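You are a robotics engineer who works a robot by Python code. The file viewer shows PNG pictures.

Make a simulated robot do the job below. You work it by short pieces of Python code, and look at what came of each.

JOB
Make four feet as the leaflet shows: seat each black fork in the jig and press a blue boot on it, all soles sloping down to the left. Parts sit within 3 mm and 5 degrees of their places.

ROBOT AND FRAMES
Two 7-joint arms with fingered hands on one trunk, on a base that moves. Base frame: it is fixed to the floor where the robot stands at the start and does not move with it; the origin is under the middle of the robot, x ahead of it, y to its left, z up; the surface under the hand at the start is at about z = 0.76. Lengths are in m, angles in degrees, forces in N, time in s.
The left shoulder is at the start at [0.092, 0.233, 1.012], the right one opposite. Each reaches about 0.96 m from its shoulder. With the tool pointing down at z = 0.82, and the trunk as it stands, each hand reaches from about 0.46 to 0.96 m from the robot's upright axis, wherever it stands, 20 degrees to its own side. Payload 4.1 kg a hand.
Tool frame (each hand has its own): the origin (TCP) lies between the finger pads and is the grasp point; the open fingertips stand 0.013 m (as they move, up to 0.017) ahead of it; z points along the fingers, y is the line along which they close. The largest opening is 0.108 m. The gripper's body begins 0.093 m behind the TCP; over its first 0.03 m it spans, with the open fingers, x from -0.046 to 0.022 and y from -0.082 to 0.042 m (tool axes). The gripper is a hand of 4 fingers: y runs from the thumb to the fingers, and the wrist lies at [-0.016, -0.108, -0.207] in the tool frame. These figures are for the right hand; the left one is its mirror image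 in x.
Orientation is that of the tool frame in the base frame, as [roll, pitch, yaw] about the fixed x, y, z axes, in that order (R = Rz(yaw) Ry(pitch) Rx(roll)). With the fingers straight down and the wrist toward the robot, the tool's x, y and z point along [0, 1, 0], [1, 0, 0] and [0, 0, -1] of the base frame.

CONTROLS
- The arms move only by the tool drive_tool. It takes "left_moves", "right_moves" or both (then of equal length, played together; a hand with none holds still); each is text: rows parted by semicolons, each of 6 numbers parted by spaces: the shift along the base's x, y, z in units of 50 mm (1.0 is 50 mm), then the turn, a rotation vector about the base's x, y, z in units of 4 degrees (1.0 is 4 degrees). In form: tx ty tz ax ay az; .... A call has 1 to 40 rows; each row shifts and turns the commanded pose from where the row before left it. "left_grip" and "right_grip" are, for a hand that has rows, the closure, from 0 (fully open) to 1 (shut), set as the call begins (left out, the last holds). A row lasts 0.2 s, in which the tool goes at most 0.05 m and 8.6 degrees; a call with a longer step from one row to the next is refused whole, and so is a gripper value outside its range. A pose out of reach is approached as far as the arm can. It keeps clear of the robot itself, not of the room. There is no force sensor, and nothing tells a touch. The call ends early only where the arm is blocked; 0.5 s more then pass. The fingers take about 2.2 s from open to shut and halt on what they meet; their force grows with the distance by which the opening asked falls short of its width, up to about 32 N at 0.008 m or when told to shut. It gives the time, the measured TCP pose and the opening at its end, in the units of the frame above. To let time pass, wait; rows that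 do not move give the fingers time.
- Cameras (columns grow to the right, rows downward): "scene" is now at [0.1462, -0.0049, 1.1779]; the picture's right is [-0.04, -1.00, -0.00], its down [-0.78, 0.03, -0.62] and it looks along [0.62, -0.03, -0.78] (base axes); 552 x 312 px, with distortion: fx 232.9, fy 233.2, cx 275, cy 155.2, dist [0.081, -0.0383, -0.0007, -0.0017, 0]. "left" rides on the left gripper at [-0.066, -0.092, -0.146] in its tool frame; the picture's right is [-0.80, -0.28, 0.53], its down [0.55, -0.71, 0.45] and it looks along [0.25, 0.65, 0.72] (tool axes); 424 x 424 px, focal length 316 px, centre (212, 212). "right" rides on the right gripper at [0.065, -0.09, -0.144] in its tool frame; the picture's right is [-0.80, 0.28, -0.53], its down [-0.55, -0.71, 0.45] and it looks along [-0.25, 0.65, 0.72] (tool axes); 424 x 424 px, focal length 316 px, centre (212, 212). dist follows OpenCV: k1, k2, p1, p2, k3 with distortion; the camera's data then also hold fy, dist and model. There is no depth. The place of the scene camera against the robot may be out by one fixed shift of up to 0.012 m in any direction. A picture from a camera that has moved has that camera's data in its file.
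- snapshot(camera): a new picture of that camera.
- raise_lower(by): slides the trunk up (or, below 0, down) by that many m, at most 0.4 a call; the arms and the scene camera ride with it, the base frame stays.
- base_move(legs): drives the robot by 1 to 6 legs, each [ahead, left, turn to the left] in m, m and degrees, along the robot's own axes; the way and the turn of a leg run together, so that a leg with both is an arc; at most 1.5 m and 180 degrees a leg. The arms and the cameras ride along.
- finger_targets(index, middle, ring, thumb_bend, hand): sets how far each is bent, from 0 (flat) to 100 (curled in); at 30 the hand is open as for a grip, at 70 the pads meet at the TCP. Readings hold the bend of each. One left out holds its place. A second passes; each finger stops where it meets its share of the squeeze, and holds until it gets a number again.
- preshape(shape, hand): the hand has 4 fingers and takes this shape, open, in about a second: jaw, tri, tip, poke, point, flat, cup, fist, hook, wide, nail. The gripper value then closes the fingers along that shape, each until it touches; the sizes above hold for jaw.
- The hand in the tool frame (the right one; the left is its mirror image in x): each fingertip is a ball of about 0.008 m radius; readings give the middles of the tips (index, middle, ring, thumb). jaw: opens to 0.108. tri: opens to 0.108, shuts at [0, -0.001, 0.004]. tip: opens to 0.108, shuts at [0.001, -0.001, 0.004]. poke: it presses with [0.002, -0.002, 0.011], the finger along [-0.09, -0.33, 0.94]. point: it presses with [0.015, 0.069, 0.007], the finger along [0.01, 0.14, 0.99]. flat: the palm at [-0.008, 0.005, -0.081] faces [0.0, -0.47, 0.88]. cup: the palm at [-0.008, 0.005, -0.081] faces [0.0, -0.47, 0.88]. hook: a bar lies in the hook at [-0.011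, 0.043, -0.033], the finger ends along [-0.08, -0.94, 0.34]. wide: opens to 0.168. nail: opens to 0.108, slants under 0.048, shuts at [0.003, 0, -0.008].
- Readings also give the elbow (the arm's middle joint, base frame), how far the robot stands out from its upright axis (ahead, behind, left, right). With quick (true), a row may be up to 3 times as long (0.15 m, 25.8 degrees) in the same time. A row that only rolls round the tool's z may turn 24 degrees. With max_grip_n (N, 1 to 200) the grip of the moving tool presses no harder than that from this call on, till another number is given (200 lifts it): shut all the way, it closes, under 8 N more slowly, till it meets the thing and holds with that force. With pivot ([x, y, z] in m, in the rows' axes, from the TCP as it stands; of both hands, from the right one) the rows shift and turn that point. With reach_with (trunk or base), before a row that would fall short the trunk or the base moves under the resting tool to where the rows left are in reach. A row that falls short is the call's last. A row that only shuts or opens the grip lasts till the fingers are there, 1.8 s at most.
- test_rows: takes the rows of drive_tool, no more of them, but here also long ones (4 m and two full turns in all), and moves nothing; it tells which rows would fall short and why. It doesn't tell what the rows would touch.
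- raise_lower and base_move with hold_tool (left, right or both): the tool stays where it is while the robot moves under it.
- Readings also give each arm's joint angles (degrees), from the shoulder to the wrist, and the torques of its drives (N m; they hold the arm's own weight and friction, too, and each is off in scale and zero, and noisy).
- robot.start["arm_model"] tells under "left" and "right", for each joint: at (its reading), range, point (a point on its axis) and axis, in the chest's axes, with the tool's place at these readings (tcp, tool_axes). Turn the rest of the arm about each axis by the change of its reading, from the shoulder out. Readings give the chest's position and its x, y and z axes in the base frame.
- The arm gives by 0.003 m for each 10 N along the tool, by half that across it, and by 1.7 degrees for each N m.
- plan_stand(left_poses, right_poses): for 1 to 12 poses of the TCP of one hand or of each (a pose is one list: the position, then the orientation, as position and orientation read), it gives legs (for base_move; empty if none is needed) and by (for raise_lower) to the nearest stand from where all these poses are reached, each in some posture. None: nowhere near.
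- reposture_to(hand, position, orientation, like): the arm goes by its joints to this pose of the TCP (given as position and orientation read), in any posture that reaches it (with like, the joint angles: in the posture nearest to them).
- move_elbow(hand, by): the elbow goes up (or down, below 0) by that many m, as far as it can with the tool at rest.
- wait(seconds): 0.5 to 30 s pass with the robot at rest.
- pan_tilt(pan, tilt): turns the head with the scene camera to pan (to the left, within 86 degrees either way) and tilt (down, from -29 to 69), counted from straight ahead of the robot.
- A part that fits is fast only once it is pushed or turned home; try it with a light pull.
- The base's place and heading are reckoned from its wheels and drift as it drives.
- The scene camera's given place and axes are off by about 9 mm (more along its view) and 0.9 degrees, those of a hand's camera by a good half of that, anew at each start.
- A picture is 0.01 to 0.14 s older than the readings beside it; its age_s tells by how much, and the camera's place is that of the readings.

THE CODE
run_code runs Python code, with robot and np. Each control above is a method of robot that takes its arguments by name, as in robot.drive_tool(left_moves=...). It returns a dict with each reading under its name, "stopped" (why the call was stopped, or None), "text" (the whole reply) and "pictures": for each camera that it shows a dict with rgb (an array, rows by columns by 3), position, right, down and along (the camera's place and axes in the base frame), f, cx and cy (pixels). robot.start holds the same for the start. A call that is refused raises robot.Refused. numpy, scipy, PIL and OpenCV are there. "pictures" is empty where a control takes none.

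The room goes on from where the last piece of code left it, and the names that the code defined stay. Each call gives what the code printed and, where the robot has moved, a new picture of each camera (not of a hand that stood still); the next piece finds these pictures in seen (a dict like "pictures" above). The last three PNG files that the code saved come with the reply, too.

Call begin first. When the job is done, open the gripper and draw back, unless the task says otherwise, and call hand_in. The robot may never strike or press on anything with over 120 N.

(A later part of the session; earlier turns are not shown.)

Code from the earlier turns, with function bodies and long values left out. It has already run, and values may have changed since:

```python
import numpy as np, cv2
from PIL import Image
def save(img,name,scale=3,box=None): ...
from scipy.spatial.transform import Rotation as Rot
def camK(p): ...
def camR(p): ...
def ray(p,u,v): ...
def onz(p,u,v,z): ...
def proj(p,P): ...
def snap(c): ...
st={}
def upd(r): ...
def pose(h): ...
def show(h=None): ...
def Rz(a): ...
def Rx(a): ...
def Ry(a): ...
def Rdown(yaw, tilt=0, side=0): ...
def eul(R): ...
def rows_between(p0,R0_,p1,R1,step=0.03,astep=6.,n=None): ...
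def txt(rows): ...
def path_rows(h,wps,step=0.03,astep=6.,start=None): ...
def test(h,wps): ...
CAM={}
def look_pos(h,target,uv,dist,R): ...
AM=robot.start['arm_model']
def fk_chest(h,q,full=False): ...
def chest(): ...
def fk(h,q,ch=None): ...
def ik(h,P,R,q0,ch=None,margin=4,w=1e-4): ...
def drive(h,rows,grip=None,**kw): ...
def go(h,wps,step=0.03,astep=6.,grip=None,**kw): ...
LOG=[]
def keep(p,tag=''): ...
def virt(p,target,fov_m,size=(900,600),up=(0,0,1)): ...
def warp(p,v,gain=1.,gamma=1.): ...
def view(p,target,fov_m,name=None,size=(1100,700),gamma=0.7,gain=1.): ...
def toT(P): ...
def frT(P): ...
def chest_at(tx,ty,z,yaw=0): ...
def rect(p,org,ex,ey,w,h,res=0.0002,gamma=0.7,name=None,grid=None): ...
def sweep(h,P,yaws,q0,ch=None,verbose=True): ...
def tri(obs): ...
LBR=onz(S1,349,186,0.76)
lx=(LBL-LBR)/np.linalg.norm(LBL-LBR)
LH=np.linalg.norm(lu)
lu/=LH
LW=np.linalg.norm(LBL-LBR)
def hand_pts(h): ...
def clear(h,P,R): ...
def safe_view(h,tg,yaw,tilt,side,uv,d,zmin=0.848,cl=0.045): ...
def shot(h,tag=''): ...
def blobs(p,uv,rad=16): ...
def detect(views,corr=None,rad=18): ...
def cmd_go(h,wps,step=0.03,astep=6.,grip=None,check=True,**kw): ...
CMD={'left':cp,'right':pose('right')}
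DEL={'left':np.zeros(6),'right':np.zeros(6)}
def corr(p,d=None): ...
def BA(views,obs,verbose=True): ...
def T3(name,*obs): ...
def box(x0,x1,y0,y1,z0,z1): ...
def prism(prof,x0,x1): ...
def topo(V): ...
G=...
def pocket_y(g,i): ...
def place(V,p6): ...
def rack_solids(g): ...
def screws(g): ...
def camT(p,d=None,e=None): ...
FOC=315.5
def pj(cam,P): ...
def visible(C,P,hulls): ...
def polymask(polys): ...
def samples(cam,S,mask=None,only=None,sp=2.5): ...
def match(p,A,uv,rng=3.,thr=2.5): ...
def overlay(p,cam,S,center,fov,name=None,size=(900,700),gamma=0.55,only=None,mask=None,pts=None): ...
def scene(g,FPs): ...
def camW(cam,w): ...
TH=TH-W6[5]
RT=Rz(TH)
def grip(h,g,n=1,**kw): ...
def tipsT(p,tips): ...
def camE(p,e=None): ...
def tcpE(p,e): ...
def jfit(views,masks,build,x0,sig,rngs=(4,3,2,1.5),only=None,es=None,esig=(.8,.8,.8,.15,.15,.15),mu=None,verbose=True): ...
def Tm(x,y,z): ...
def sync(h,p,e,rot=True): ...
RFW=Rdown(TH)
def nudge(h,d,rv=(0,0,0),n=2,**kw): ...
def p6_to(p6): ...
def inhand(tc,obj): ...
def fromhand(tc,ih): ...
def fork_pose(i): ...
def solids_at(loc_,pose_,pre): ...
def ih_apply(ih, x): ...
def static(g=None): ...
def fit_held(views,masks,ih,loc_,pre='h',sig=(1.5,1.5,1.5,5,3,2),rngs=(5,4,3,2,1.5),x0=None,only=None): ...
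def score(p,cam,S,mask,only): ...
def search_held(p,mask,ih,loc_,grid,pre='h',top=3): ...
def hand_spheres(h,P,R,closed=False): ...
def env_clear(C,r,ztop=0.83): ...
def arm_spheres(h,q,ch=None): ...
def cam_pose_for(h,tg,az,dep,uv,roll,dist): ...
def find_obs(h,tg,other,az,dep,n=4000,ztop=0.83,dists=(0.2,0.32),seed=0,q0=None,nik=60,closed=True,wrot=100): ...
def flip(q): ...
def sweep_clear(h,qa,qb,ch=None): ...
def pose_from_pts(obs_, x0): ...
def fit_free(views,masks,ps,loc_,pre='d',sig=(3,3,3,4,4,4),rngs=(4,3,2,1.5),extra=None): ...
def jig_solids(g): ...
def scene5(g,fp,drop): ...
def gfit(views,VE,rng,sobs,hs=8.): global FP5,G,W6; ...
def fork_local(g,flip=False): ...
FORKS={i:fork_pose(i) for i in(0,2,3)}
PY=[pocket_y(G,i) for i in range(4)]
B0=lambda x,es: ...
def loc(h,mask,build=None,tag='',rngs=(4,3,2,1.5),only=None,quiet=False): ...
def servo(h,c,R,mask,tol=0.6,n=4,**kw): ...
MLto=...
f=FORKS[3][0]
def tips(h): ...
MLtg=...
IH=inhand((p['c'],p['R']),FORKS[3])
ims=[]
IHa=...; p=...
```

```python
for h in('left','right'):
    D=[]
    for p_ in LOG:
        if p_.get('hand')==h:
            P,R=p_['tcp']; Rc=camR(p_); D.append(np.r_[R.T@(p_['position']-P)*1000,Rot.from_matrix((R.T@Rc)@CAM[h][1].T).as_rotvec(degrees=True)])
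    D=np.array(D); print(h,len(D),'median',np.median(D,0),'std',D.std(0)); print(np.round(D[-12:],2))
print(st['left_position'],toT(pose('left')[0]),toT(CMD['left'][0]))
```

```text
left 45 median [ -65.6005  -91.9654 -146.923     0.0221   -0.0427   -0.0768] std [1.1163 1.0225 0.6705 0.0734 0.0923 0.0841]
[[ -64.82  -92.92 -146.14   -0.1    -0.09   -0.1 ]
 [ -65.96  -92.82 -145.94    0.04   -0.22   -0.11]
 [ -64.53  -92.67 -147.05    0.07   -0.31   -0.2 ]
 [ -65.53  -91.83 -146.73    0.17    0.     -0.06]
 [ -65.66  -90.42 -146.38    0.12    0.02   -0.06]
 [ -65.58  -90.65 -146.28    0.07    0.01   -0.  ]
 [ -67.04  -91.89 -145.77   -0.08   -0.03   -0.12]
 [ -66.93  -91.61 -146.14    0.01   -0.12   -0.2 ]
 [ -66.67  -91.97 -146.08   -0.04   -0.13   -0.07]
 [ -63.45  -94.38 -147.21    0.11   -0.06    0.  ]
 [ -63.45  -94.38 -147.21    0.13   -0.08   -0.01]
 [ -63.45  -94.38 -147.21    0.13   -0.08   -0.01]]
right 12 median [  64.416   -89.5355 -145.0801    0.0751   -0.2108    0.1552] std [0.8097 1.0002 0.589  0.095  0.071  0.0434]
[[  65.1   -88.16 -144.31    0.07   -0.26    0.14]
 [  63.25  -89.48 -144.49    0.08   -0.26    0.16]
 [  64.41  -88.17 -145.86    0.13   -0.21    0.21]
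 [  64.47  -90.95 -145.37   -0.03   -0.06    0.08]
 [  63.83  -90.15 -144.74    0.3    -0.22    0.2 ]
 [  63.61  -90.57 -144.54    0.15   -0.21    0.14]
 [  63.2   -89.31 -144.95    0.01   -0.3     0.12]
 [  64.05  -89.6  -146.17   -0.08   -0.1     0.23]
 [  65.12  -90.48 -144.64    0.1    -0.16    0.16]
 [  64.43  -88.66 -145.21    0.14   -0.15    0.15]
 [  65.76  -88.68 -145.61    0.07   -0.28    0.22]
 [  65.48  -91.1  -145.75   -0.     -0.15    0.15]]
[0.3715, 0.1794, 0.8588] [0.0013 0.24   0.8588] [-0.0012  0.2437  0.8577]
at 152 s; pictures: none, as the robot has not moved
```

```python
CAMM={}
for h in('left','right'):
    ts=[];Rs=[]
    for p_ in LOG:
        if p_.get('hand')==h: P,R=p_['tcp']; ts.append(R.T@(p_['position']-P)); Rs.append(R.T@camR(p_))
    CAMM[h]=(np.mean(ts,0),Rot.from_matrix(Rs).mean().as_matrix())
def cam_in_tool(h):
    t,Rc=CAMM[h]; d=DEL[h]; return (t+Rc@d[:3])*1000,Rc@Rot.from_rotvec(d[3:]).as_matrix()
def tcpE(p,e):
    C,Rc=camE(p,e); t,Rt=cam_in_tool(p['hand']); R=Rc@Rt.T; return C-R@t,R
print(cam_in_tool('left')[0],cam_in_tool('right')[0])
TP=[q for q in LOG if q['tag']=='test']; IHa=IH; ims=[]
for p in (TP[0],TP[2],TP[3],TP[5]):
    IHa,fp,S=fit_held([p],[MLtg],IHa,fork_local(G),rngs=(5,4,3,2,1.5)); print('tcp',tcpE(p,p['e'])[0])
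    ims.append(overlay(p,camE(p,p['e']),S,fp[0]+[0,0,5],60,size=(500,600),mask=MLtg)['rgb'])
Image.fromarray(np.hstack(ims[1:])).save('a.png')
```

```text
[ -65.8974  -96.2016 -150.8641] [  70.9915  -93.8528 -161.0353]
fit n 1190 med 0.15 x [-0.1  -1.58  0.65 -1.56 -0.22  1.2 ] sd [0.36 0.65 1.03 0.54 0.5  0.71] 
  e [[-0.31  1.23 -0.14  0.07  0.02 -0.14]]
part at [ -0.1 243.4 809.6] rot [-0.3 -1.1 -1.1] in hand [-0.9 -0.3 22.5]
tcp [  0.0717 244.3388 832.0283]
fit n 1183 med 0.15 x [ 0.13 -0.08 -0.59  0.38 -0.1  -0.51] sd [0.36 0.65 1.03 0.54 0.51 0.71] 
  e [[-0.32  1.17 -0.51  0.06  0.01 -0.13]]
part at [ -0.5 243.3 810. ] rot [-0.4 -0.7 -0.7] in hand [-0.8 -0.5 21.9]
tcp [ -0.0951 244.1227 831.9012]
fit n 1167 med 0.14 x [-0.17 -0.25 -0.43  0.45  0.82 -0.25] sd [0.35 0.63 1.   0.51 0.44 0.68] 
  e [[ 1.65 -0.48  0.65 -0.08 -0.13 -0.1 ]]
part at [ -0.  242.1 836.6] rot [ 0.5 -0.2 -0.5] in hand [-0.7 -0.9 21.4]
tcp [  0.8293 242.7452 857.992 ]
fit n 1163 med 0.15 x [-0.11 -0.27 -0.36 -0.15 -0.01 -0.1 ] sd [0.34 0.62 0.99 0.49 0.44 0.68] 
  e [[ 1.8  -0.45  0.51 -0.05 -0.11 -0.07]]
part at [ -0.1 242.  837. ] rot [ 0.5 -0.3 -0.3] in hand [-0.8 -1.1 21.1]
tcp [  0.9352 242.8462 858.1135]
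at 152 s; pictures: a.png
```

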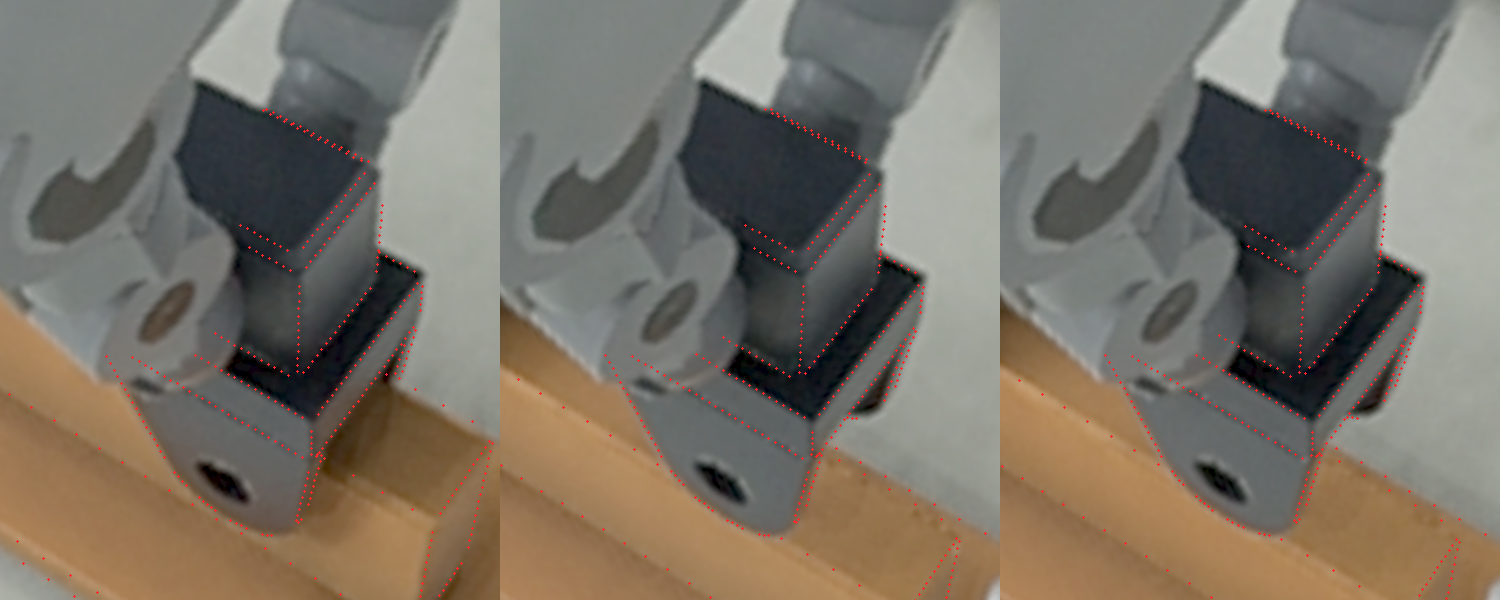

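```python
IHf=IHa; CMD['left']=(Tm(*tcpE(p,p['e'])[0]),RT@tcpE(p,p['e'])[1])
def find_obs(h,tg,other,az,dep,n=4000,ztop=0.83,dists=(0.2,0.32),seed=0,q0=None,nik=60,closed=True,wrot=100,mj6=0):
    rs=np.random.RandomState(seed); cand=[]; q0=np.array(q0 if q0 is not None else st[h+'_joint angles']); Rn=fk(h,q0)[1]
    for k in range(n):
        u=rs.uniform(60,300); v=rs.uniform(60,350)
        if u>165 and v>105: continue
        uv=(u if h=='right' else 424-u,v); a=rs.uniform(*az); dp=rs.uniform(*dep); roll=rs.uniform(-180,180); dist=rs.uniform(*dists)
        P,R=cam_pose_for(h,tg,a,dp,uv,roll,dist); C,r=hand_spheres(h,P,R,closed)
        if env_clear(C,r,ztop)<0.025: continue
        if min((np.linalg.norm(C[:,None]-o[0][None],axis=2)-r[:,None]-o[1][None]).min() for o in other)<0.035: continue
        cand.append((np.degrees(Rot.from_matrix(R@Rn.T).magnitude())/wrot+dist*8,P,R,(a,dp,uv,roll,dist)))
    cand.sort(key=lambda c:c[0]); out=[]
    for c in cand[:nik]:
        q,e=ik(h,c[1],c[2],q0,margin=8)
        if e<0.001 and env_clear(*arm_spheres(h,q),ztop)>0.03 and abs(q[5])>=mj6: out.append((c[1],c[2],q,c[3]))
        if len(out)>=5: break
    print(len(cand),'cands')
    for o in out: print(np.round(toT(o[0]),3),np.round(eul(RT.T@o[1])),np.round(o[2]),np.round(np.r_[o[3][0],o[3][1],o[3][2],o[3][3]]),round(o[3][4],3))
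    return out
print(st['right_joint angles'])
oth=[hand_spheres('left',Tm(0,PY[3],z),RFW,True) for z in(820,880)]
OB=find_obs('right',Tm(0,PY[3],805),oth,(74,88),(12,30),ztop=0.80,n=12000,dists=(0.2,0.3),seed=1,nik=100)
```

```text
[73.2, 95.2, -78.2, 112.3, -99.0, 43.9, -149.5]
490 cands
[ 0.06  -0.191  0.818] [149. -23. 149.] [  78.   65. -113.   63. -156.  -60.  -95.] [ 78.  28.  66. 231.  -4.] 0.235
[ 0.094 -0.199  0.816] [149.  10. 163.] [  82.   62. -118.   60. -155.  -61. -128.] [ 84.  20.  71. 124. -40.] 0.232
[ 0.061 -0.193  0.837] [141. -17. 154.] [  78.   65. -115.   61. -149.  -66. -105.] [ 77.  25.  60. 248. -12.] 0.244
[ 0.043 -0.197  0.818] [143. -17. 157.] [  78.   64. -118.   60. -150.  -68. -106.] [ 76.  22. 100. 221. -14.] 0.248
[ 0.064 -0.211  0.814] [149. -20. 155.] [  78.   61. -116.   54. -156.  -69.  -97.] [ 82.  24.  70. 203.  -8.] 0.254
at 152 s; pictures: none, as the robot has not moved
```

```python
def sweep2(h,qa,qb,ch=None):
    cs=[];Ps=[];ey=[]
    for t in np.linspace(0,1,21):
        q=qa*(1-t)+qb*t; P,R,pts=fk(h,q,ch); Ps.append(toT(P)); cs.append(min(env_clear(*hand_spheres(h,P,R)),env_clear(*arm_spheres(h,q,ch)))); ey.append(toT(pts[3]))
    Ps=np.array(Ps); ey=np.array(ey); return round(min(cs),3),np.round(Ps.min(0),2),np.round(Ps.max(0),2),'elb',np.round(ey.min(0),2),np.round(ey.max(0),2)
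qn=np.array(st['right_joint angles'])
for pos,yaw,tilt in [((0,-200,1000),25,30),((0,-200,1000),40,30),((20,-220,1000),35,40),((40,-220,980),35,30)]:
    Pf=Tm(*pos); Rf=Rdown(TH+yaw,tilt)
    qa,e=ik('right',Pf,Rf,qn)
    for like in ([70,70,-90,120,30,-40,60],[60,60,-70,120,60,-50,30]):
        qb,e2=ik('right',Pf,Rf,like,w=1e-3)
        print(pos,yaw,tilt,np.round(qa),np.round(qb),round(e,4),round(e2,4),sweep2('right',qa,qb))
```

```text
(0, -200, 1000) 25 30 [ 117.   99. -132.  114. -109.   -0. -148.] [ 34. 100. -53. 126.   4. -12.  88.] 0.0 0.0 (np.float64(0.069), array([-0.01, -0.21,  1.  ]), array([ 0.04, -0.13,  1.1 ]), 'elb', array([-0.46, -0.47,  1.19]), array([-0.42, -0.44,  1.28]))
(0, -200, 1000) 25 30 [ 117.   99. -132.  114. -109.   -0. -148.] [ 10.  83. -13. 132.  46. -32.  41.] 0.0 0.0 (np.float64(0.066), array([-0. , -0.2,  1. ]), array([ 0.08, -0.07,  1.17]), 'elb', array([-0.46, -0.47,  1.08]), array([-0.38, -0.44,  1.28]))
(0, -200, 1000) 40 30 [ 128.   94. -142.  111. -159.  -15.  -98.] [ 66. 102. -87. 123.  33.   7.  55.] 0.0 0.0 (np.float64(0.077), array([-0.01, -0.21,  1.  ]), array([ 0.05, -0.13,  1.09]), 'elb', array([-0.44, -0.46,  1.22]), array([-0.4 , -0.43,  1.31]))
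(0, -200, 1000) 40 30 [ 128.   94. -142.  111. -159.  -15.  -98.] [ 48. 101. -55. 128. 100.  -8.  -5.] 0.0 0.0001 (np.float64(0.074), array([-0.01, -0.24,  1.  ]), array([ 0.09, -0.1 ,  1.18]), 'elb', array([-0.45, -0.47,  1.21]), array([-0.4 , -0.43,  1.31]))
(20, -220, 1000) 35 40 [  83.  101.  -94.  109. -151.  -14. -111.] [ 14.  91. -29. 119.  28.   3.  55.] 0.0 0.0 (np.float64(0.063), array([ 0.01, -0.23,  1.  ]), array([ 0.07, -0.15,  1.1 ]), 'elb', array([-0.46, -0.48,  1.12]), array([-0.42, -0.46,  1.24]))
(20, -220, 1000) 35 40 [  83.  101.  -94.  109. -151.  -14. -111.] [ 13.  91. -25. 123.  55.  -1.  29.] 0.0 0.0 (np.float64(0.062), array([ 0.01, -0.24,  1.  ]), array([ 0.07, -0.14,  1.13]), 'elb', array([-0.47, -0.48,  1.13]), array([-0.42, -0.46,  1.24]))
(40, -220, 980) 35 30 [ 118.   89. -137.  103. -145.  -16. -110.] [ 54.  96. -74. 117.  34.   2.  55.] 0.0 0.0 (np.float64(0.075), array([ 0.04, -0.24,  0.98]), array([ 0.1 , -0.14,  1.07]), 'elb', array([-0.42, -0.47,  1.19]), array([-0.37, -0.42,  1.3 ]))
(40, -220, 980) 35 30 [ 118.   89. -137.  103. -145.  -16. -110.] [ 50.  96. -65. 121.  64.  -4.  27.] 0.0 0.0 (np.float64(0.074), array([ 0.04, -0.24,  0.98]), array([ 0.11, -0.13,  1.11]), 'elb', array([-0.42, -0.47,  1.19]), array([-0.37, -0.42,  1.3 ]))
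at 152 s; pictures: none, as the robot has not moved
```

```python
cmd_go('right',[(Tm(0,-220,1000),Rdown(TH+15,27))]); qa=np.array(st['right_joint angles']); print(qa,st['stands out'])
Pf=Tm(20,-230,1000); Rf=Rdown(TH+30,22)
for like in ([30,85,-40,125,50,-35,35],[45,75,-55,125,55,-45,35]):
    qb,e2=ik('right',Pf,Rf,like,w=1e-3); print(np.round(qb),e2,sweep2('right',qa,qb))
```

```text
right T [  -0.4 -219.1  998.8] err [-0.4  0.9 -1.2] [-0.19 -0.05  0.07] w 0.1077
[  68.6  102.9  -71.6  119.9 -122.7   21.1 -130.7] [0.662, 0.289, 0.529, 0.683]
[ 33.  95. -36. 125.  74. -25.  23.] 1.266957331719937e-05 (np.float64(0.069), array([-0.03, -0.25,  1.  ]), array([ 0.08, -0.09,  1.21]), 'elb', array([-0.45, -0.47,  1.17]), array([-0.44, -0.46,  1.24]))
[ 44.  98. -50. 125.  72. -20.  26.] 1.0783630099335875e-05 (np.float64(0.072), array([-0.03, -0.25,  1.  ]), array([ 0.07, -0.1 ,  1.19]), 'elb', array([-0.45, -0.47,  1.2 ]), array([-0.44, -0.46,  1.24]))
at 153 s; pictures: scene, right
```

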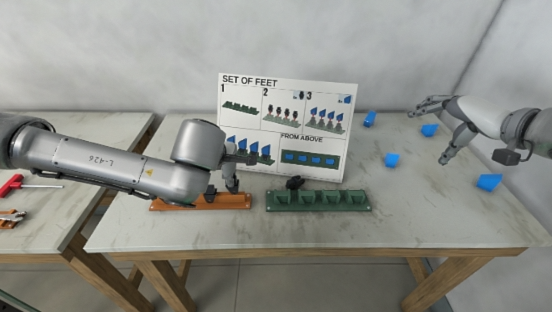

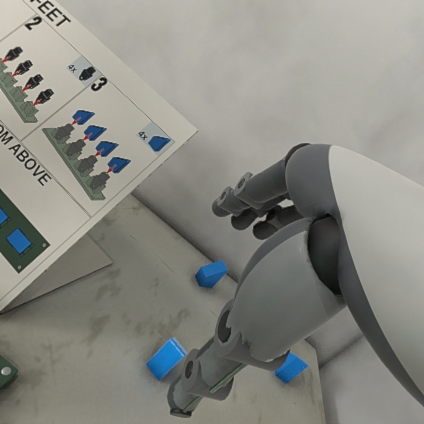

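```python
qb,_=ik('right',Pf,Rf,[30,85,-40,125,50,-35,35],w=1e-3)
r=upd(robot.reposture_to(hand='right',position=[float(x) for x in Pf],orientation=[float(x) for x in eul(Rf)],like=[float(x) for x in qb]))
CMD['right']=(Pf,Rf); show(); tips('left')
OB=find_obs('right',Tm(0,PY[3],805),oth,(80,90),(12,28),ztop=0.80,n=15000,dists=(0.2,0.3),seed=1,nik=100)
```

```text
left [0.3713, 0.1795, 0.859] [179.7, -0.1, 100.1] w 0.0105 q [77.6, 54.6, -91.2, 130.7, 37.6, -78.9, 104.2] elb [0.1435, 0.495, 1.1349]
right [0.4744, -0.2809, 1.0014] [157.7, -0.2, 130.3] w 0.1077 q [32.3, 96.4, -36.0, 125.4, 73.0, -23.8, 23.9] elb [0.0603, -0.6006, 1.1788]
base [-0.1881, -0.021, 9.2] chest [-0.1827, -0.0189, 1.1237] out [0.685, 0.289, 0.529, 0.691] t 157.7
   w 0.0105 [65.0, 100.0, 100.0, 65.0] [[-1.9, 11.8, 4.7], [8.3, -1.9, -62.7], [0.2, -15.5, 2.3]]
648 cands
[ 0.067 -0.186  0.816] [147. -23. 155.] [ 38.  57. -29.  69. 135. -68. -56.] [ 83.  26.  66. 231.  -4.] 0.235
[ 0.109 -0.204  0.833] [144.  30. 159.] [ 52.  71. -84.  78.  18.  45.  22.] [ 82.  13.  70.  66. -62.] 0.224
[ 0.099 -0.194  0.815] [148.   9. 166.] [  68.   65. -110.   66.   22.   60.   41.] [ 87.  19.  71. 124. -40.] 0.232
[ 0.077 -0.197  0.823] [147.  -1. 162.] [ 43.  63. -40.  72. 143. -63. -82.] [ 82.  22.  72. 175. -30.] 0.241
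[ 0.096 -0.193  0.816] [146.   2. 168.] [  63.   61. -102.   55.   14.   69.   53.] [ 90.  19.  66. 149. -32.] 0.241
at 158 s; pictures: scene, right
```

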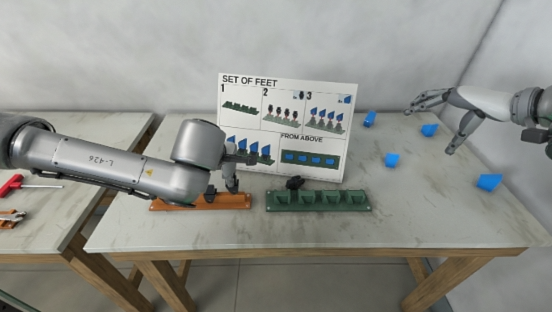

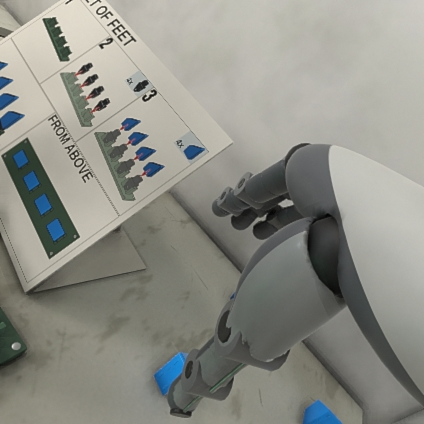

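```python
OBST={'b1':(toT([0.8226,-0.2519,0.785]),0.04),'b2':(toT([0.7897,-0.4697,0.785]),0.04),'b3':(toT([0.5955,-0.2979,0.785]),0.04),'b4':(toT([0.5314,-0.5472,0.785]),0.04)}
def env_clear(C,r,ztop=0.83):
    d=C-LBR; a=np.clip(d@lx,0,LW); b=np.clip(d@lu,0,LH); cl=np.linalg.norm(d-a[:,None]*lx-b[:,None]*lu,axis=1)-r
    T=toT(C); ct=T[:,2]-0.76-r
    q=np.maximum(np.maximum(np.array([-0.02,-0.13,0])-T,T-np.array([0.02,0.46,ztop])),0); cj=np.linalg.norm(q,axis=1)-r
    cw=T[:,1]+0.615-r
    cb=min([(np.linalg.norm(T-c,axis=1)-r-rr).min() for c,rr in OBST.values()]+[1])
    return min(cl.min(),ct.min(),cj.min(),cw.min(),cb)
def sim(h,wps,closed=True,ztop=0.83,ch=None,q0=None,start=None,pr=True):
    P,R=start or CMD[h]; q=np.array(st[h+'_joint angles'] if q0 is None else q0,float); rg=np.array(AM[h]['range']); out=[]
    for P1,R1 in wps:
        if R1 is None: R1=R
        rv=Rot.from_matrix(R1@R.T).as_rotvec(); n=max(1,int(np.linalg.norm(P1-P)/0.03),int(np.degrees(np.linalg.norm(rv))/10)); cs=[];es_=[];j6=[];ca=[]
        for t in np.linspace(0,1,n+1)[1:]:
            Pt=P+(P1-P)*t; Rt=Rot.from_rotvec(rv*t).as_matrix()@R; q,e=ik(h,Pt,Rt,q,ch,margin=2)
            cs.append(env_clear(*hand_spheres(h,Pt,Rt,closed),ztop)); ca.append(env_clear(*arm_spheres(h,q,ch),ztop)); es_.append(e); j6.append(q[5])
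        if pr: print('  seg hand clr %.3f arm clr %.3f err %.4f j6 %.0f..%.0f'%(min(cs),min(ca),max(es_),min(j6),max(j6)),np.round(q))
        P,R=P1,R1
    return q
grip('right',0.9)
Po,Ro=OB[0][:2]
wps=[(Tm(20,-230,930),Rdown(TH+50,0)),(Po+[0,0,0.07],Ro),(Po,Ro)]
sim('right',wps,ztop=0.8)
```

```text
seg hand clr 0.118 arm clr 0.075 err 0.0000 j6 -57..-41 [ 48.  82. -43. 110.  99. -57. -15.]
  seg hand clr 0.076 arm clr 0.094 err 0.0000 j6 -68..-56 [ 38.  60. -24.  77. 132. -68. -47.]
  seg hand clr 0.027 arm clr 0.063 err 0.0000 j6 -69..-68 [ 36.  55. -25.  70. 131. -69. -54.]
at 160 s; pictures: scene, right
```

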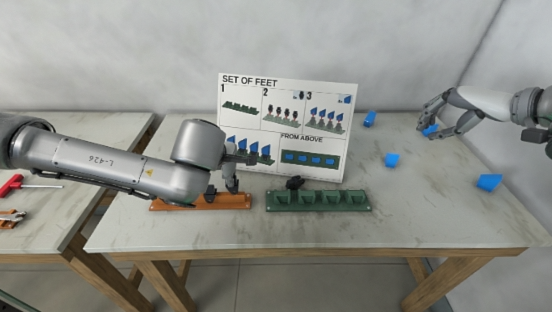

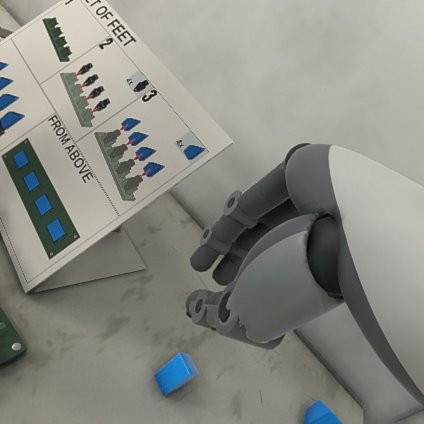

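```python
MRc=polymask([[(424,180),(345,142),(292,140),(275,155),(232,185),(200,228),(186,258),(200,275),(184,295),(184,320),(225,342),(275,354),(300,335),(345,308),(424,415)]])
NV2=[]
cmd_go('right',wps[:1]); p=loc('right',MRc); p['drop']=True; NV2.append(p)
cmd_go('right',wps[1:2]); p=loc('right',MRc); NV2.append(p); show('right')
cmd_go('right',[(Po+[0,0,0.012],Ro)],step=0.015); p=loc('right',MRc); NV2.append(p); show('right')
c=toT(CMD['left'][0])*1000
cmd_go('left',[(Tm(c[0],c[1],875),None),(Tm(0,PY[3],875),RFW)],step=0.015); tips('left')
```

```text
right T [  19.5 -229.9  929.2] err [-0.5  0.1 -0.8] [0.13 0.15 0.17] w 0.0098
right seen at [  20.7 -229.5  927.5] vs cmd [ 0.7  0.5 -2.5] [0.07 0.29 0.09] e [ 0.8 -1.1 -0.4  0.  -0.1 -0.3]
right T [  66.6 -185.2  886. ] err [-0.   0.4 -0.1] [ 0.22 -0.06  0.04] w 0.0098
right seen at [  66.  -184.6  885.1] vs cmd [-0.6  1.1 -1. ] [ 0.27  0.22 -0.1 ] e [ 0.  -0.1  0.   0.2  0.1 -0.1]
right [0.5113, -0.2275, 0.886] [146.5, -23.5, 165.3] w 0.0098 q [38.9, 61.9, -27.1, 77.8, 135.6, -65.8, -48.5] elb [0.1786, -0.5164, 1.0162]
base [-0.1881, -0.021, 9.2] chest [-0.1815, -0.0194, 1.1267] out [0.723, 0.289, 0.529, 0.625] t 163.3
right T [  65.4 -185.4  827.4] err [-1.2  0.2 -0.7] [0.22 0.16 0.08] w 0.0098
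right seen at [  65.3 -184.1  826.6] vs cmd [-1.3  1.5 -1.4] [0.11 0.28 0.01] e [ 0.5 -0.5 -0.7  0.   0.1 -0.1]
right [0.5102, -0.2279, 0.8274] [146.6, -23.7, 165.3] w 0.0098 q [36.4, 57.3, -26.8, 72.8, 133.3, -67.1, -53.8] elb [0.1755, -0.498, 0.9851]
base [-0.1881, -0.021, 9.2] chest [-0.1811, -0.0192, 1.1267] out [0.722, 0.289, 0.529, 0.611] t 164.5
left T [  -3.3 -106.2  876.5] err [-3.3 -1.1  1.5] [ 0.2  -0.2  -0.13] w 0.0116
   w 0.0116 [66.0, 100.0, 100.0, 64.0] [[-1.6, 11.9, 4.6], [8.3, -1.9, -62.7], [-0.5, -16.2, 3.2]]
at 170 s; pictures: scene, right, left
```

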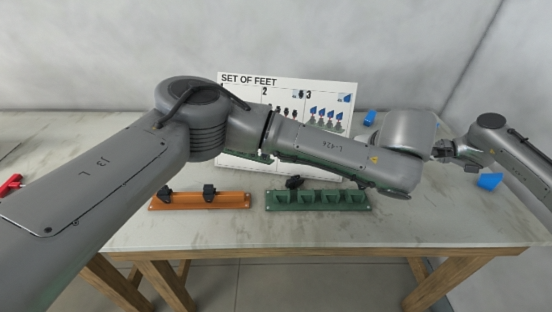

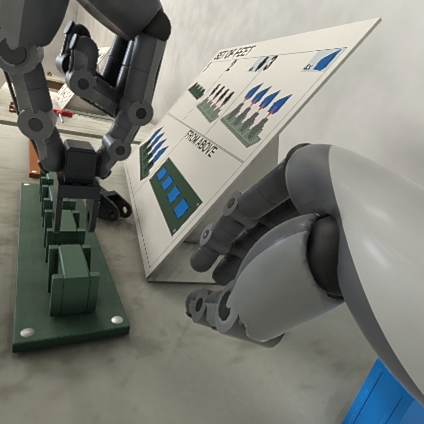

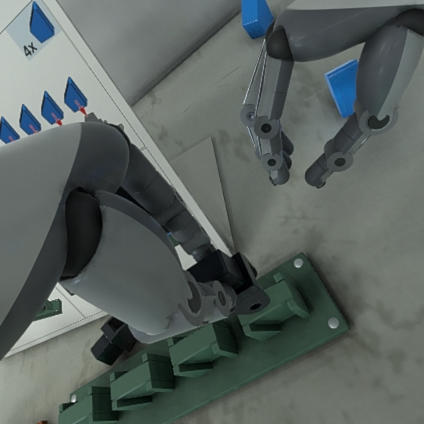

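```python
def finger_mask(p,tc,h,half,shape='tip'):
    s=-1 if h=='left' else 1; cam=camE(p,p.get('e')); m=np.zeros((424,424),np.uint8)
    xs=[0] if shape=='tip' else [9*s,-9*s]
    ch=[[(x,half+6,4,8),(x,half+16,-16,11),(x,half+28,-45,14),(x,half+25,-90,22)] for x in xs]+[[(0,-half-7,3,8.5),(-2*s,-half-22,-12,13),(-4*s,-half-32,-45,18),(-8*s,-half-35,-90,30)]]
    for c in ch:
        c=np.array(c,float)
        for a,b in zip(c[:-1],c[1:]):
            for t in np.linspace(0,1,8):
                x=a*(1-t)+b*t; P=tc[0]+tc[1]@x[:3]; z=(P-cam[0])@cam[1][:,2]
                if z>20: uv=pj(cam,P)[0]; cv2.circle(m,(int(uv[0]),int(uv[1])),int(x[3]*FOC/z+1),1,-1)
    return m>0
def both(h,mh,mo,ih,loc_,half,shape='tip',fov=70,name='a.png',rngs=(4,3,2,1.5),dz=-5,sig=(1.5,1.5,1.5,3,3,2),only=None):
    o='right' if h=='left' else 'left'
    p=shot(h,'both'); q=shot(o,'both')
    m2=mo|finger_mask(q,tcpE(p,np.zeros(6)),h,half,shape)
    ih2,fp,S=fit_held([p,q],[mh,m2],ih,loc_,rngs=rngs,sig=sig,only=only)
    p['c'],p['R']=tcpE(p,p['e']); print('tcp',np.round(p['c'],1),'cmd',np.round(toT(CMD[h][0])*1000,1))
    a=overlay(p,camE(p,p['e']),S,fp[0]+[0,0,dz],fov,size=(650,750),mask=mh)['rgb']; b=overlay(q,camE(q,q['e']),S,fp[0]+[0,0,dz],fov,size=(650,750),mask=m2)['rgb']
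    Image.fromarray(np.hstack([a,b])).save(name)
    return ih2,fp,p,q
nudge('left',[2,1,-18],n=3)
IHf,fp,p,q=both('left',MLtg,MRc,IHf,fork_local(G),8.4); print(PY[3])
```

```text
fit n 2527 med 0.18 x [-0.12 -0.92 -1.04 -0.28  0.09 -0.74] sd [0.18 0.25 0.39 0.27 0.4  0.42] 
  e [[ 0.37 -0.72 -0.56  0.02  0.02  0.01]
 [ 0.32 -0.2  -0.85  0.02 -0.03  0.01]]
part at [  -1.4 -106.   836. ] rot [ 0.7 -0.4  0.5] in hand [-0.9 -1.9 20. ]
tcp [   0.6 -105.2  856.1] cmd [   2.  -104.2  857. ]
-105.19555482979383
at 171 s; pictures: scene, left, a.png
```

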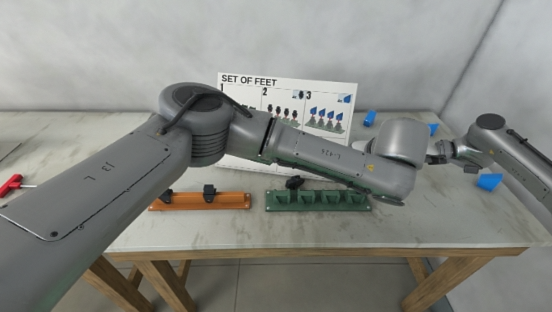

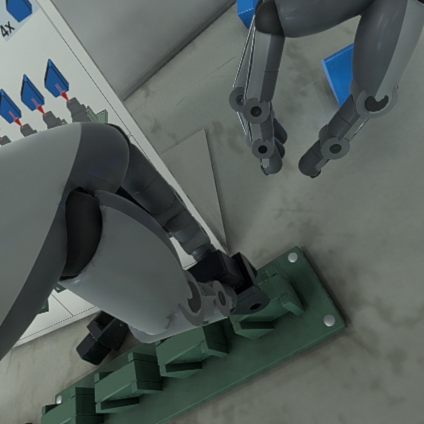

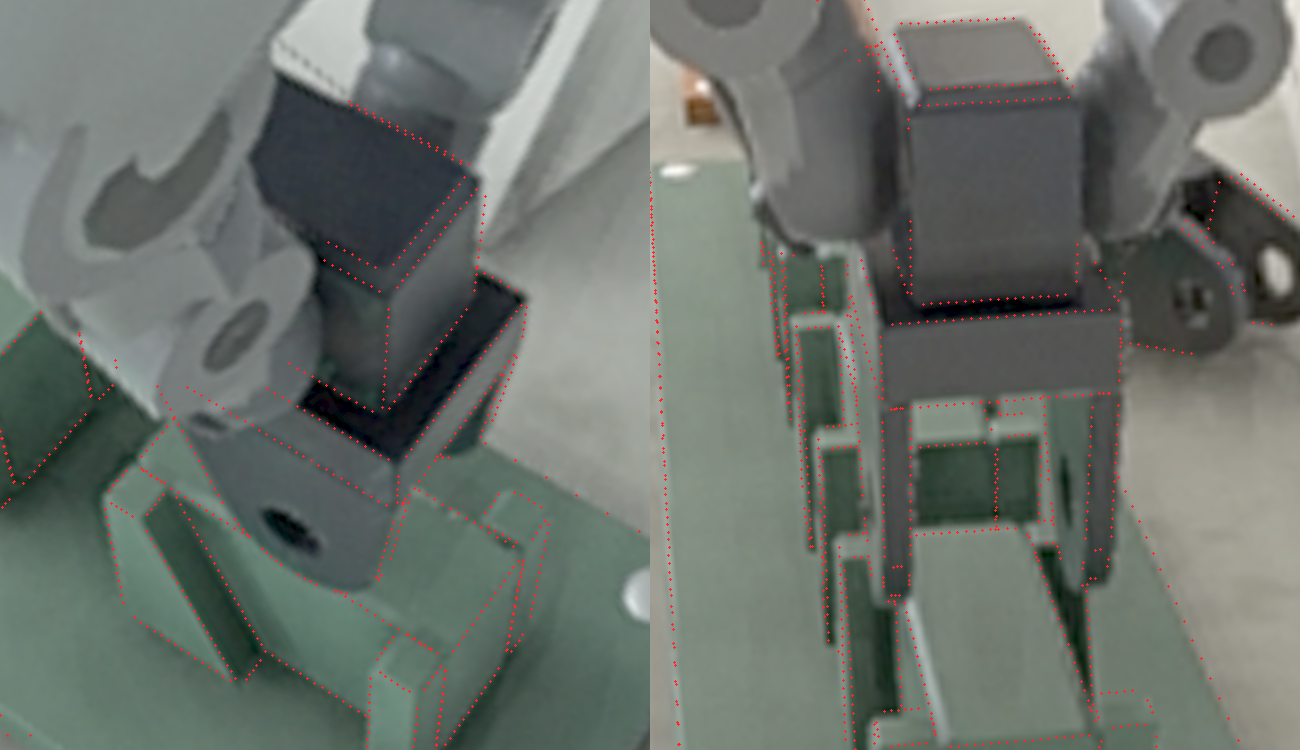

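```python
nudge('left',[1.4,2.0,-5],n=3)
IHf,fp,p,q=both('left',MLtg,MRc,IHf,fork_local(G),8.4,rngs=(3,2,1.5)); print(PY[3]+1.2)
```

```text
fit n 2469 med 0.18 x [-0.05 -0.09 -0.26  0.53 -0.09 -0.23] sd [0.18 0.25 0.39 0.28 0.41 0.45] 
  e [[ 0.35  0.27 -0.43  0.02  0.03  0.02]
 [ 0.38  0.16 -0.54 -0.04 -0.05  0.07]]
part at [   1.2 -104.3  831.1] rot [0.7 0.3 0.8] in hand [-1.  -2.2 19.8]
tcp [   3.4 -103.4  850.8] cmd [   3.4 -102.2  852. ]
-103.99555482979383
at 172 s; pictures: scene, left, a.png
```

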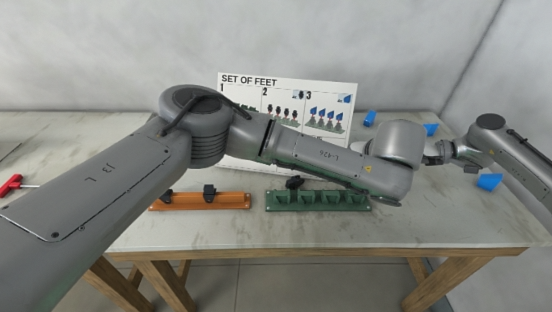

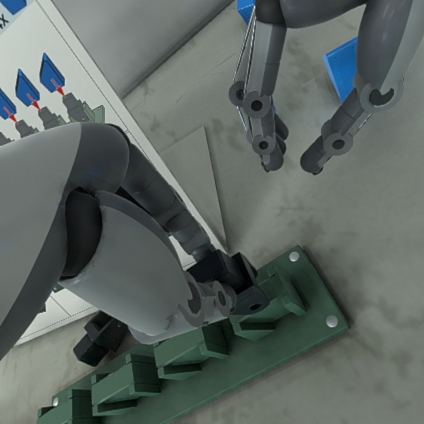

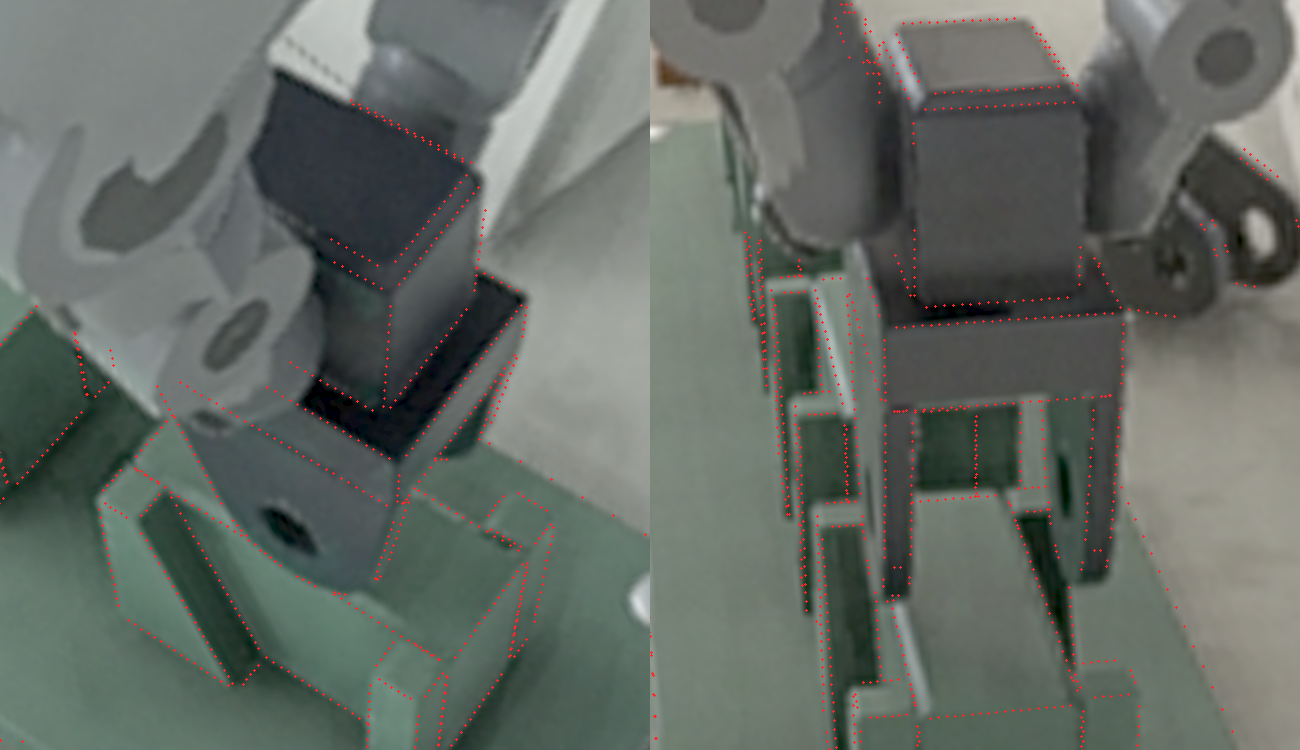

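```python
nudge('left',[-0.8,0.2,-2.5],n=2)
IHf,fp,p,q=both('left',MLtg,MRc,IHf,fork_local(G),8.4,rngs=(3,2,1.5))
if abs(fp[0][0]-0.0)<1.3:
    nudge('left',[-0.4*fp[0][0],0,-8],n=4)
    IHf,fp,p,q=both('left',MLtg,MRc,IHf,fork_local(G),8.4,rngs=(3,2,1.5))
```

```text
fit n 2457 med 0.18 x [-0.15 -0.37 -0.32 -0.61  0.05  0.15] sd [0.18 0.24 0.39 0.27 0.41 0.44] 
  e [[-0.82  0.32 -0.64  0.02  0.04 -0.  ]
 [ 0.34 -0.1  -0.49  0.02 -0.02  0.  ]]
part at [  -0.4 -103.4  829.1] rot [ 0.7 -0.3  0.7] in hand [-1.1 -2.4 19.5]
tcp [   2.1 -102.3  848.5] cmd [   2.6 -102.   849.5]
fit n 2382 med 0.18 x [ 0.11  0.25  0.27  0.85  0.1  -0.44] sd [0.18 0.24 0.4  0.3  0.4  0.43] 
  e [[ 0.36 -0.49 -1.53 -0.05  0.06  0.03]
 [ 0.08 -0.15 -0.49  0.03 -0.03 -0.04]]
part at [  -0.8 -103.1  821. ] rot [0.8 0.5 1.1] in hand [-1.  -2.4 19.7]
tcp [   1.6 -102.2  840.7] cmd [   2.7 -102.   841.5]
at 175 s; pictures: scene, left, a.png
```

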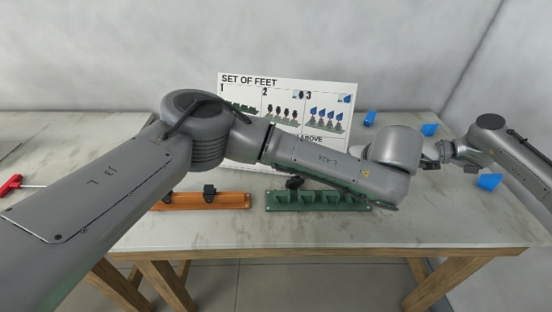

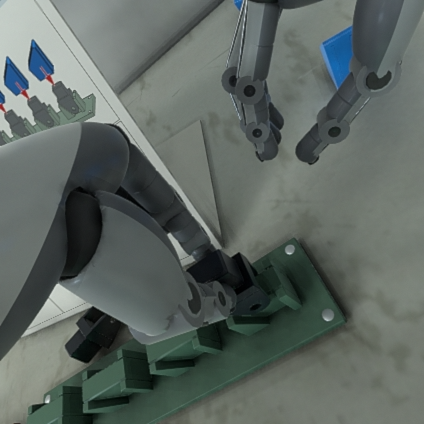

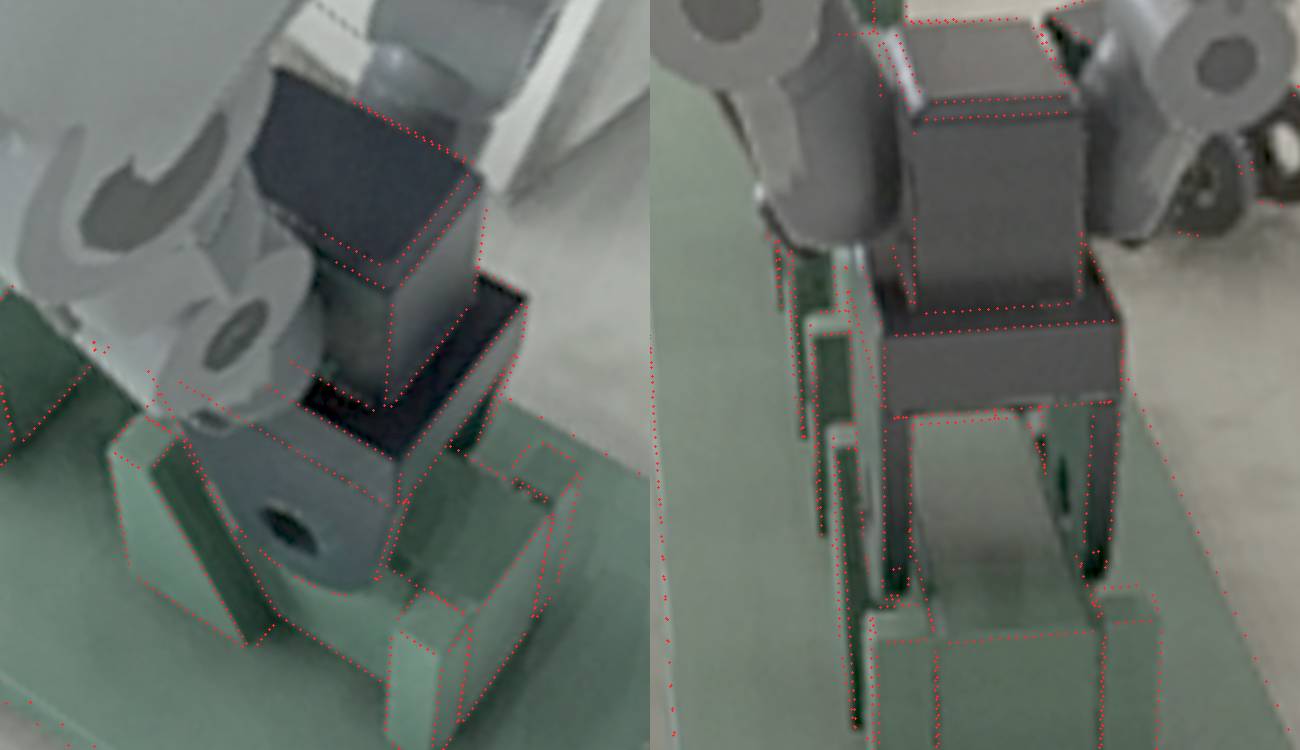

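```python
nudge('left',[0.4,-0.7,-17],n=6)
IHf,fp,p,q=both('left',MLtg,MRc,IHf,fork_local(G),8.4,rngs=(3,2,1.5)); tips('left'); print(st['left_joint torques'])
```

```text
fit n 2293 med 0.17 x [-0.03 -0.05 -0.15  0.36 -0.12  0.33] sd [0.19 0.23 0.4  0.36 0.49 0.5 ] 
  e [[-1.13  0.44 -0.32 -0.01  0.03 -0.03]
 [ 0.13 -0.27 -0.43 -0.01 -0.03 -0.07]]
part at [  -0.2 -103.9  804.1] rot [0.7 0.9 0.7] in hand [-1.  -2.6 19.5]
tcp [   2.4 -103.   823.6] cmd [   3.1 -102.7  824.5]
   w 0.012 [66.0, 100.0, 100.0, 64.0] [[-1.6, 11.9, 4.6], [8.3, -1.9, -62.7], [-0.5, -16.2, 3.2]]
[16.87, 6.77, 6.17, 0.75, -2.26, -0.22, 0.57]
at 176 s; pictures: scene, left, a.png
```

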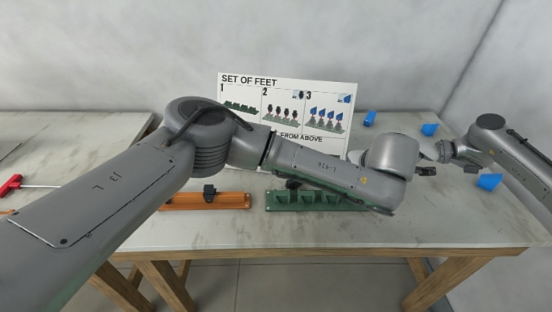

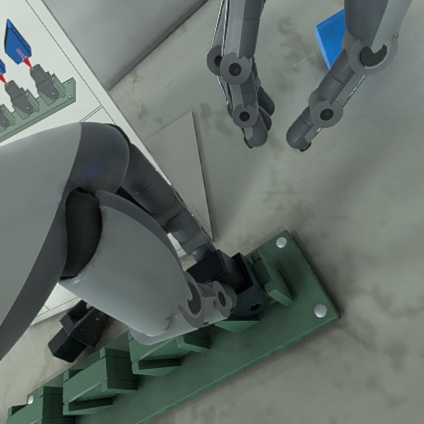

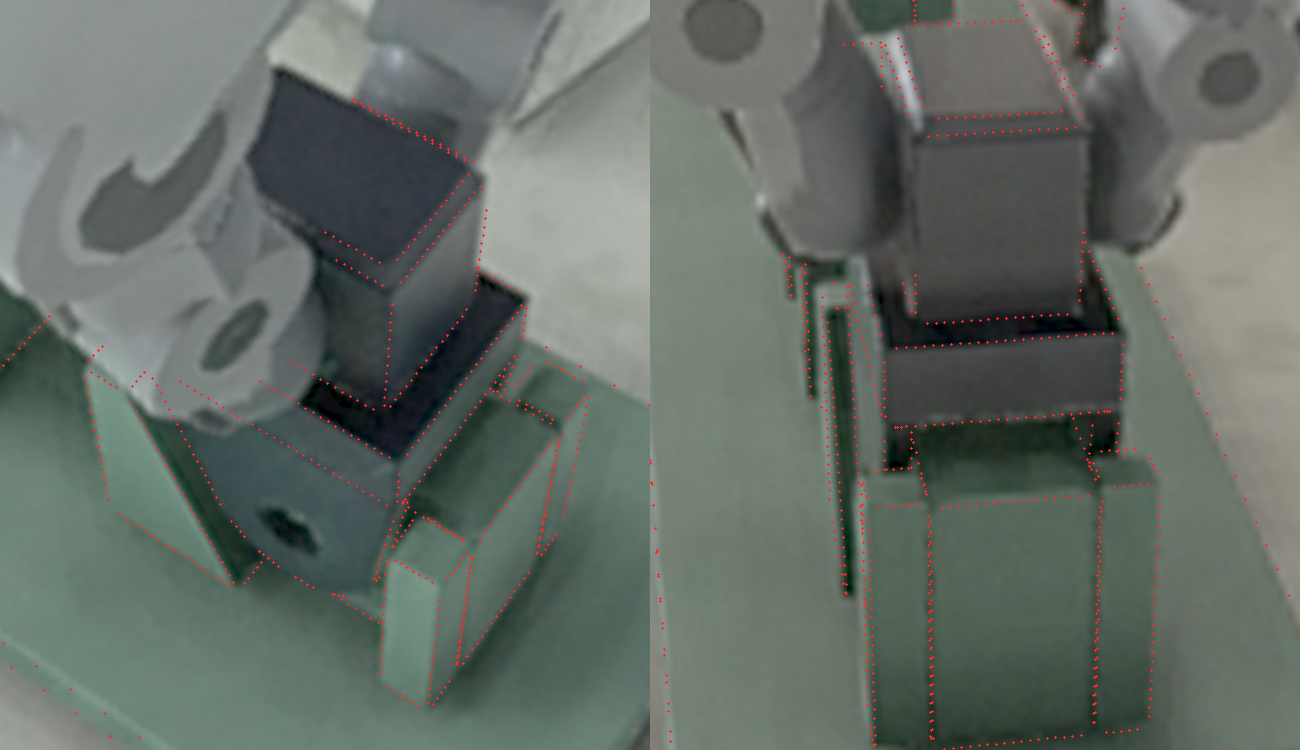

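```python
def wrench(h,tau0,tau=None):
    q=st[h+'_joint angles']; P,R,pts,axs=fk_chest(h,q,True); c,Rc=chest()
    J=np.array([np.cross(a,P-p_) for a,p_ in zip(axs,pts)]); dt=np.array(st[h+'_joint torques'] if tau is None else tau)-tau0
    w=np.array([1,1,1,1.5,3,4,6.]); F=np.linalg.lstsq(J*w[:,None],dt*w,rcond=None)[0]
    return np.round(RT.T@Rc@F,1)
tau0=np.array(st['left_joint torques'])
nudge('left',[0,0,-4],n=3); print(wrench('left',tau0))
IHf,fp,p,q=both('left',MLtg,MRc,IHf,fork_local(G),8.4,rngs=(3,2,1.5))
nudge('left',[0,0,-3],n=3); print(wrench('left',tau0))
IHf,fp,p,q=both('left',MLtg,MRc,IHf,fork_local(G),8.4,rngs=(3,2,1.5)); tips('left')
```

```text
[ 0.2 -0.6 -0.6]
fit n 2291 med 0.17 x [-0.06  0.07  0.13  1.19 -0.16  0.22] sd [0.19 0.23 0.4  0.37 0.54 0.54] 
  e [[-0.97 -0.14 -0.04  0.03  0.01  0.04]
 [ 0.13 -0.24 -0.49 -0.02 -0.05 -0.08]]
part at [  -0.3 -103.9  800.2] rot [0.6 2.1 0.5] in hand [-1.1 -2.9 19.6]
tcp [   2.7 -102.8  819.8] cmd [   3.1 -102.7  820.5]
[ 0.  -0.2 -4.7]
fit n 2266 med 0.18 x [ 0.13 -0.33 -0.16 -0.92 -0.45 -0.15] sd [0.2  0.23 0.4  0.4  0.55 0.54] 
  e [[-0.8   0.21 -1.18 -0.06  0.06  0.02]
 [ 0.12 -0.24 -0.44  0.01 -0.05 -0.08]]
part at [  -0.3 -104.2  799.8] rot [-0.   1.   0.7] in hand [-1.2 -2.9 19.5]
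tcp [   2.7 -103.   819.3] cmd [   3.1 -102.7  817.5]
   w 0.0115 [67.0, 100.0, 100.0, 63.0] [[-1.2, 11.0, 4.8], [8.4, -1.8, -62.9], [-0.5, -16.2, 3.2]]
at 179 s; pictures: scene, left, a.png
```

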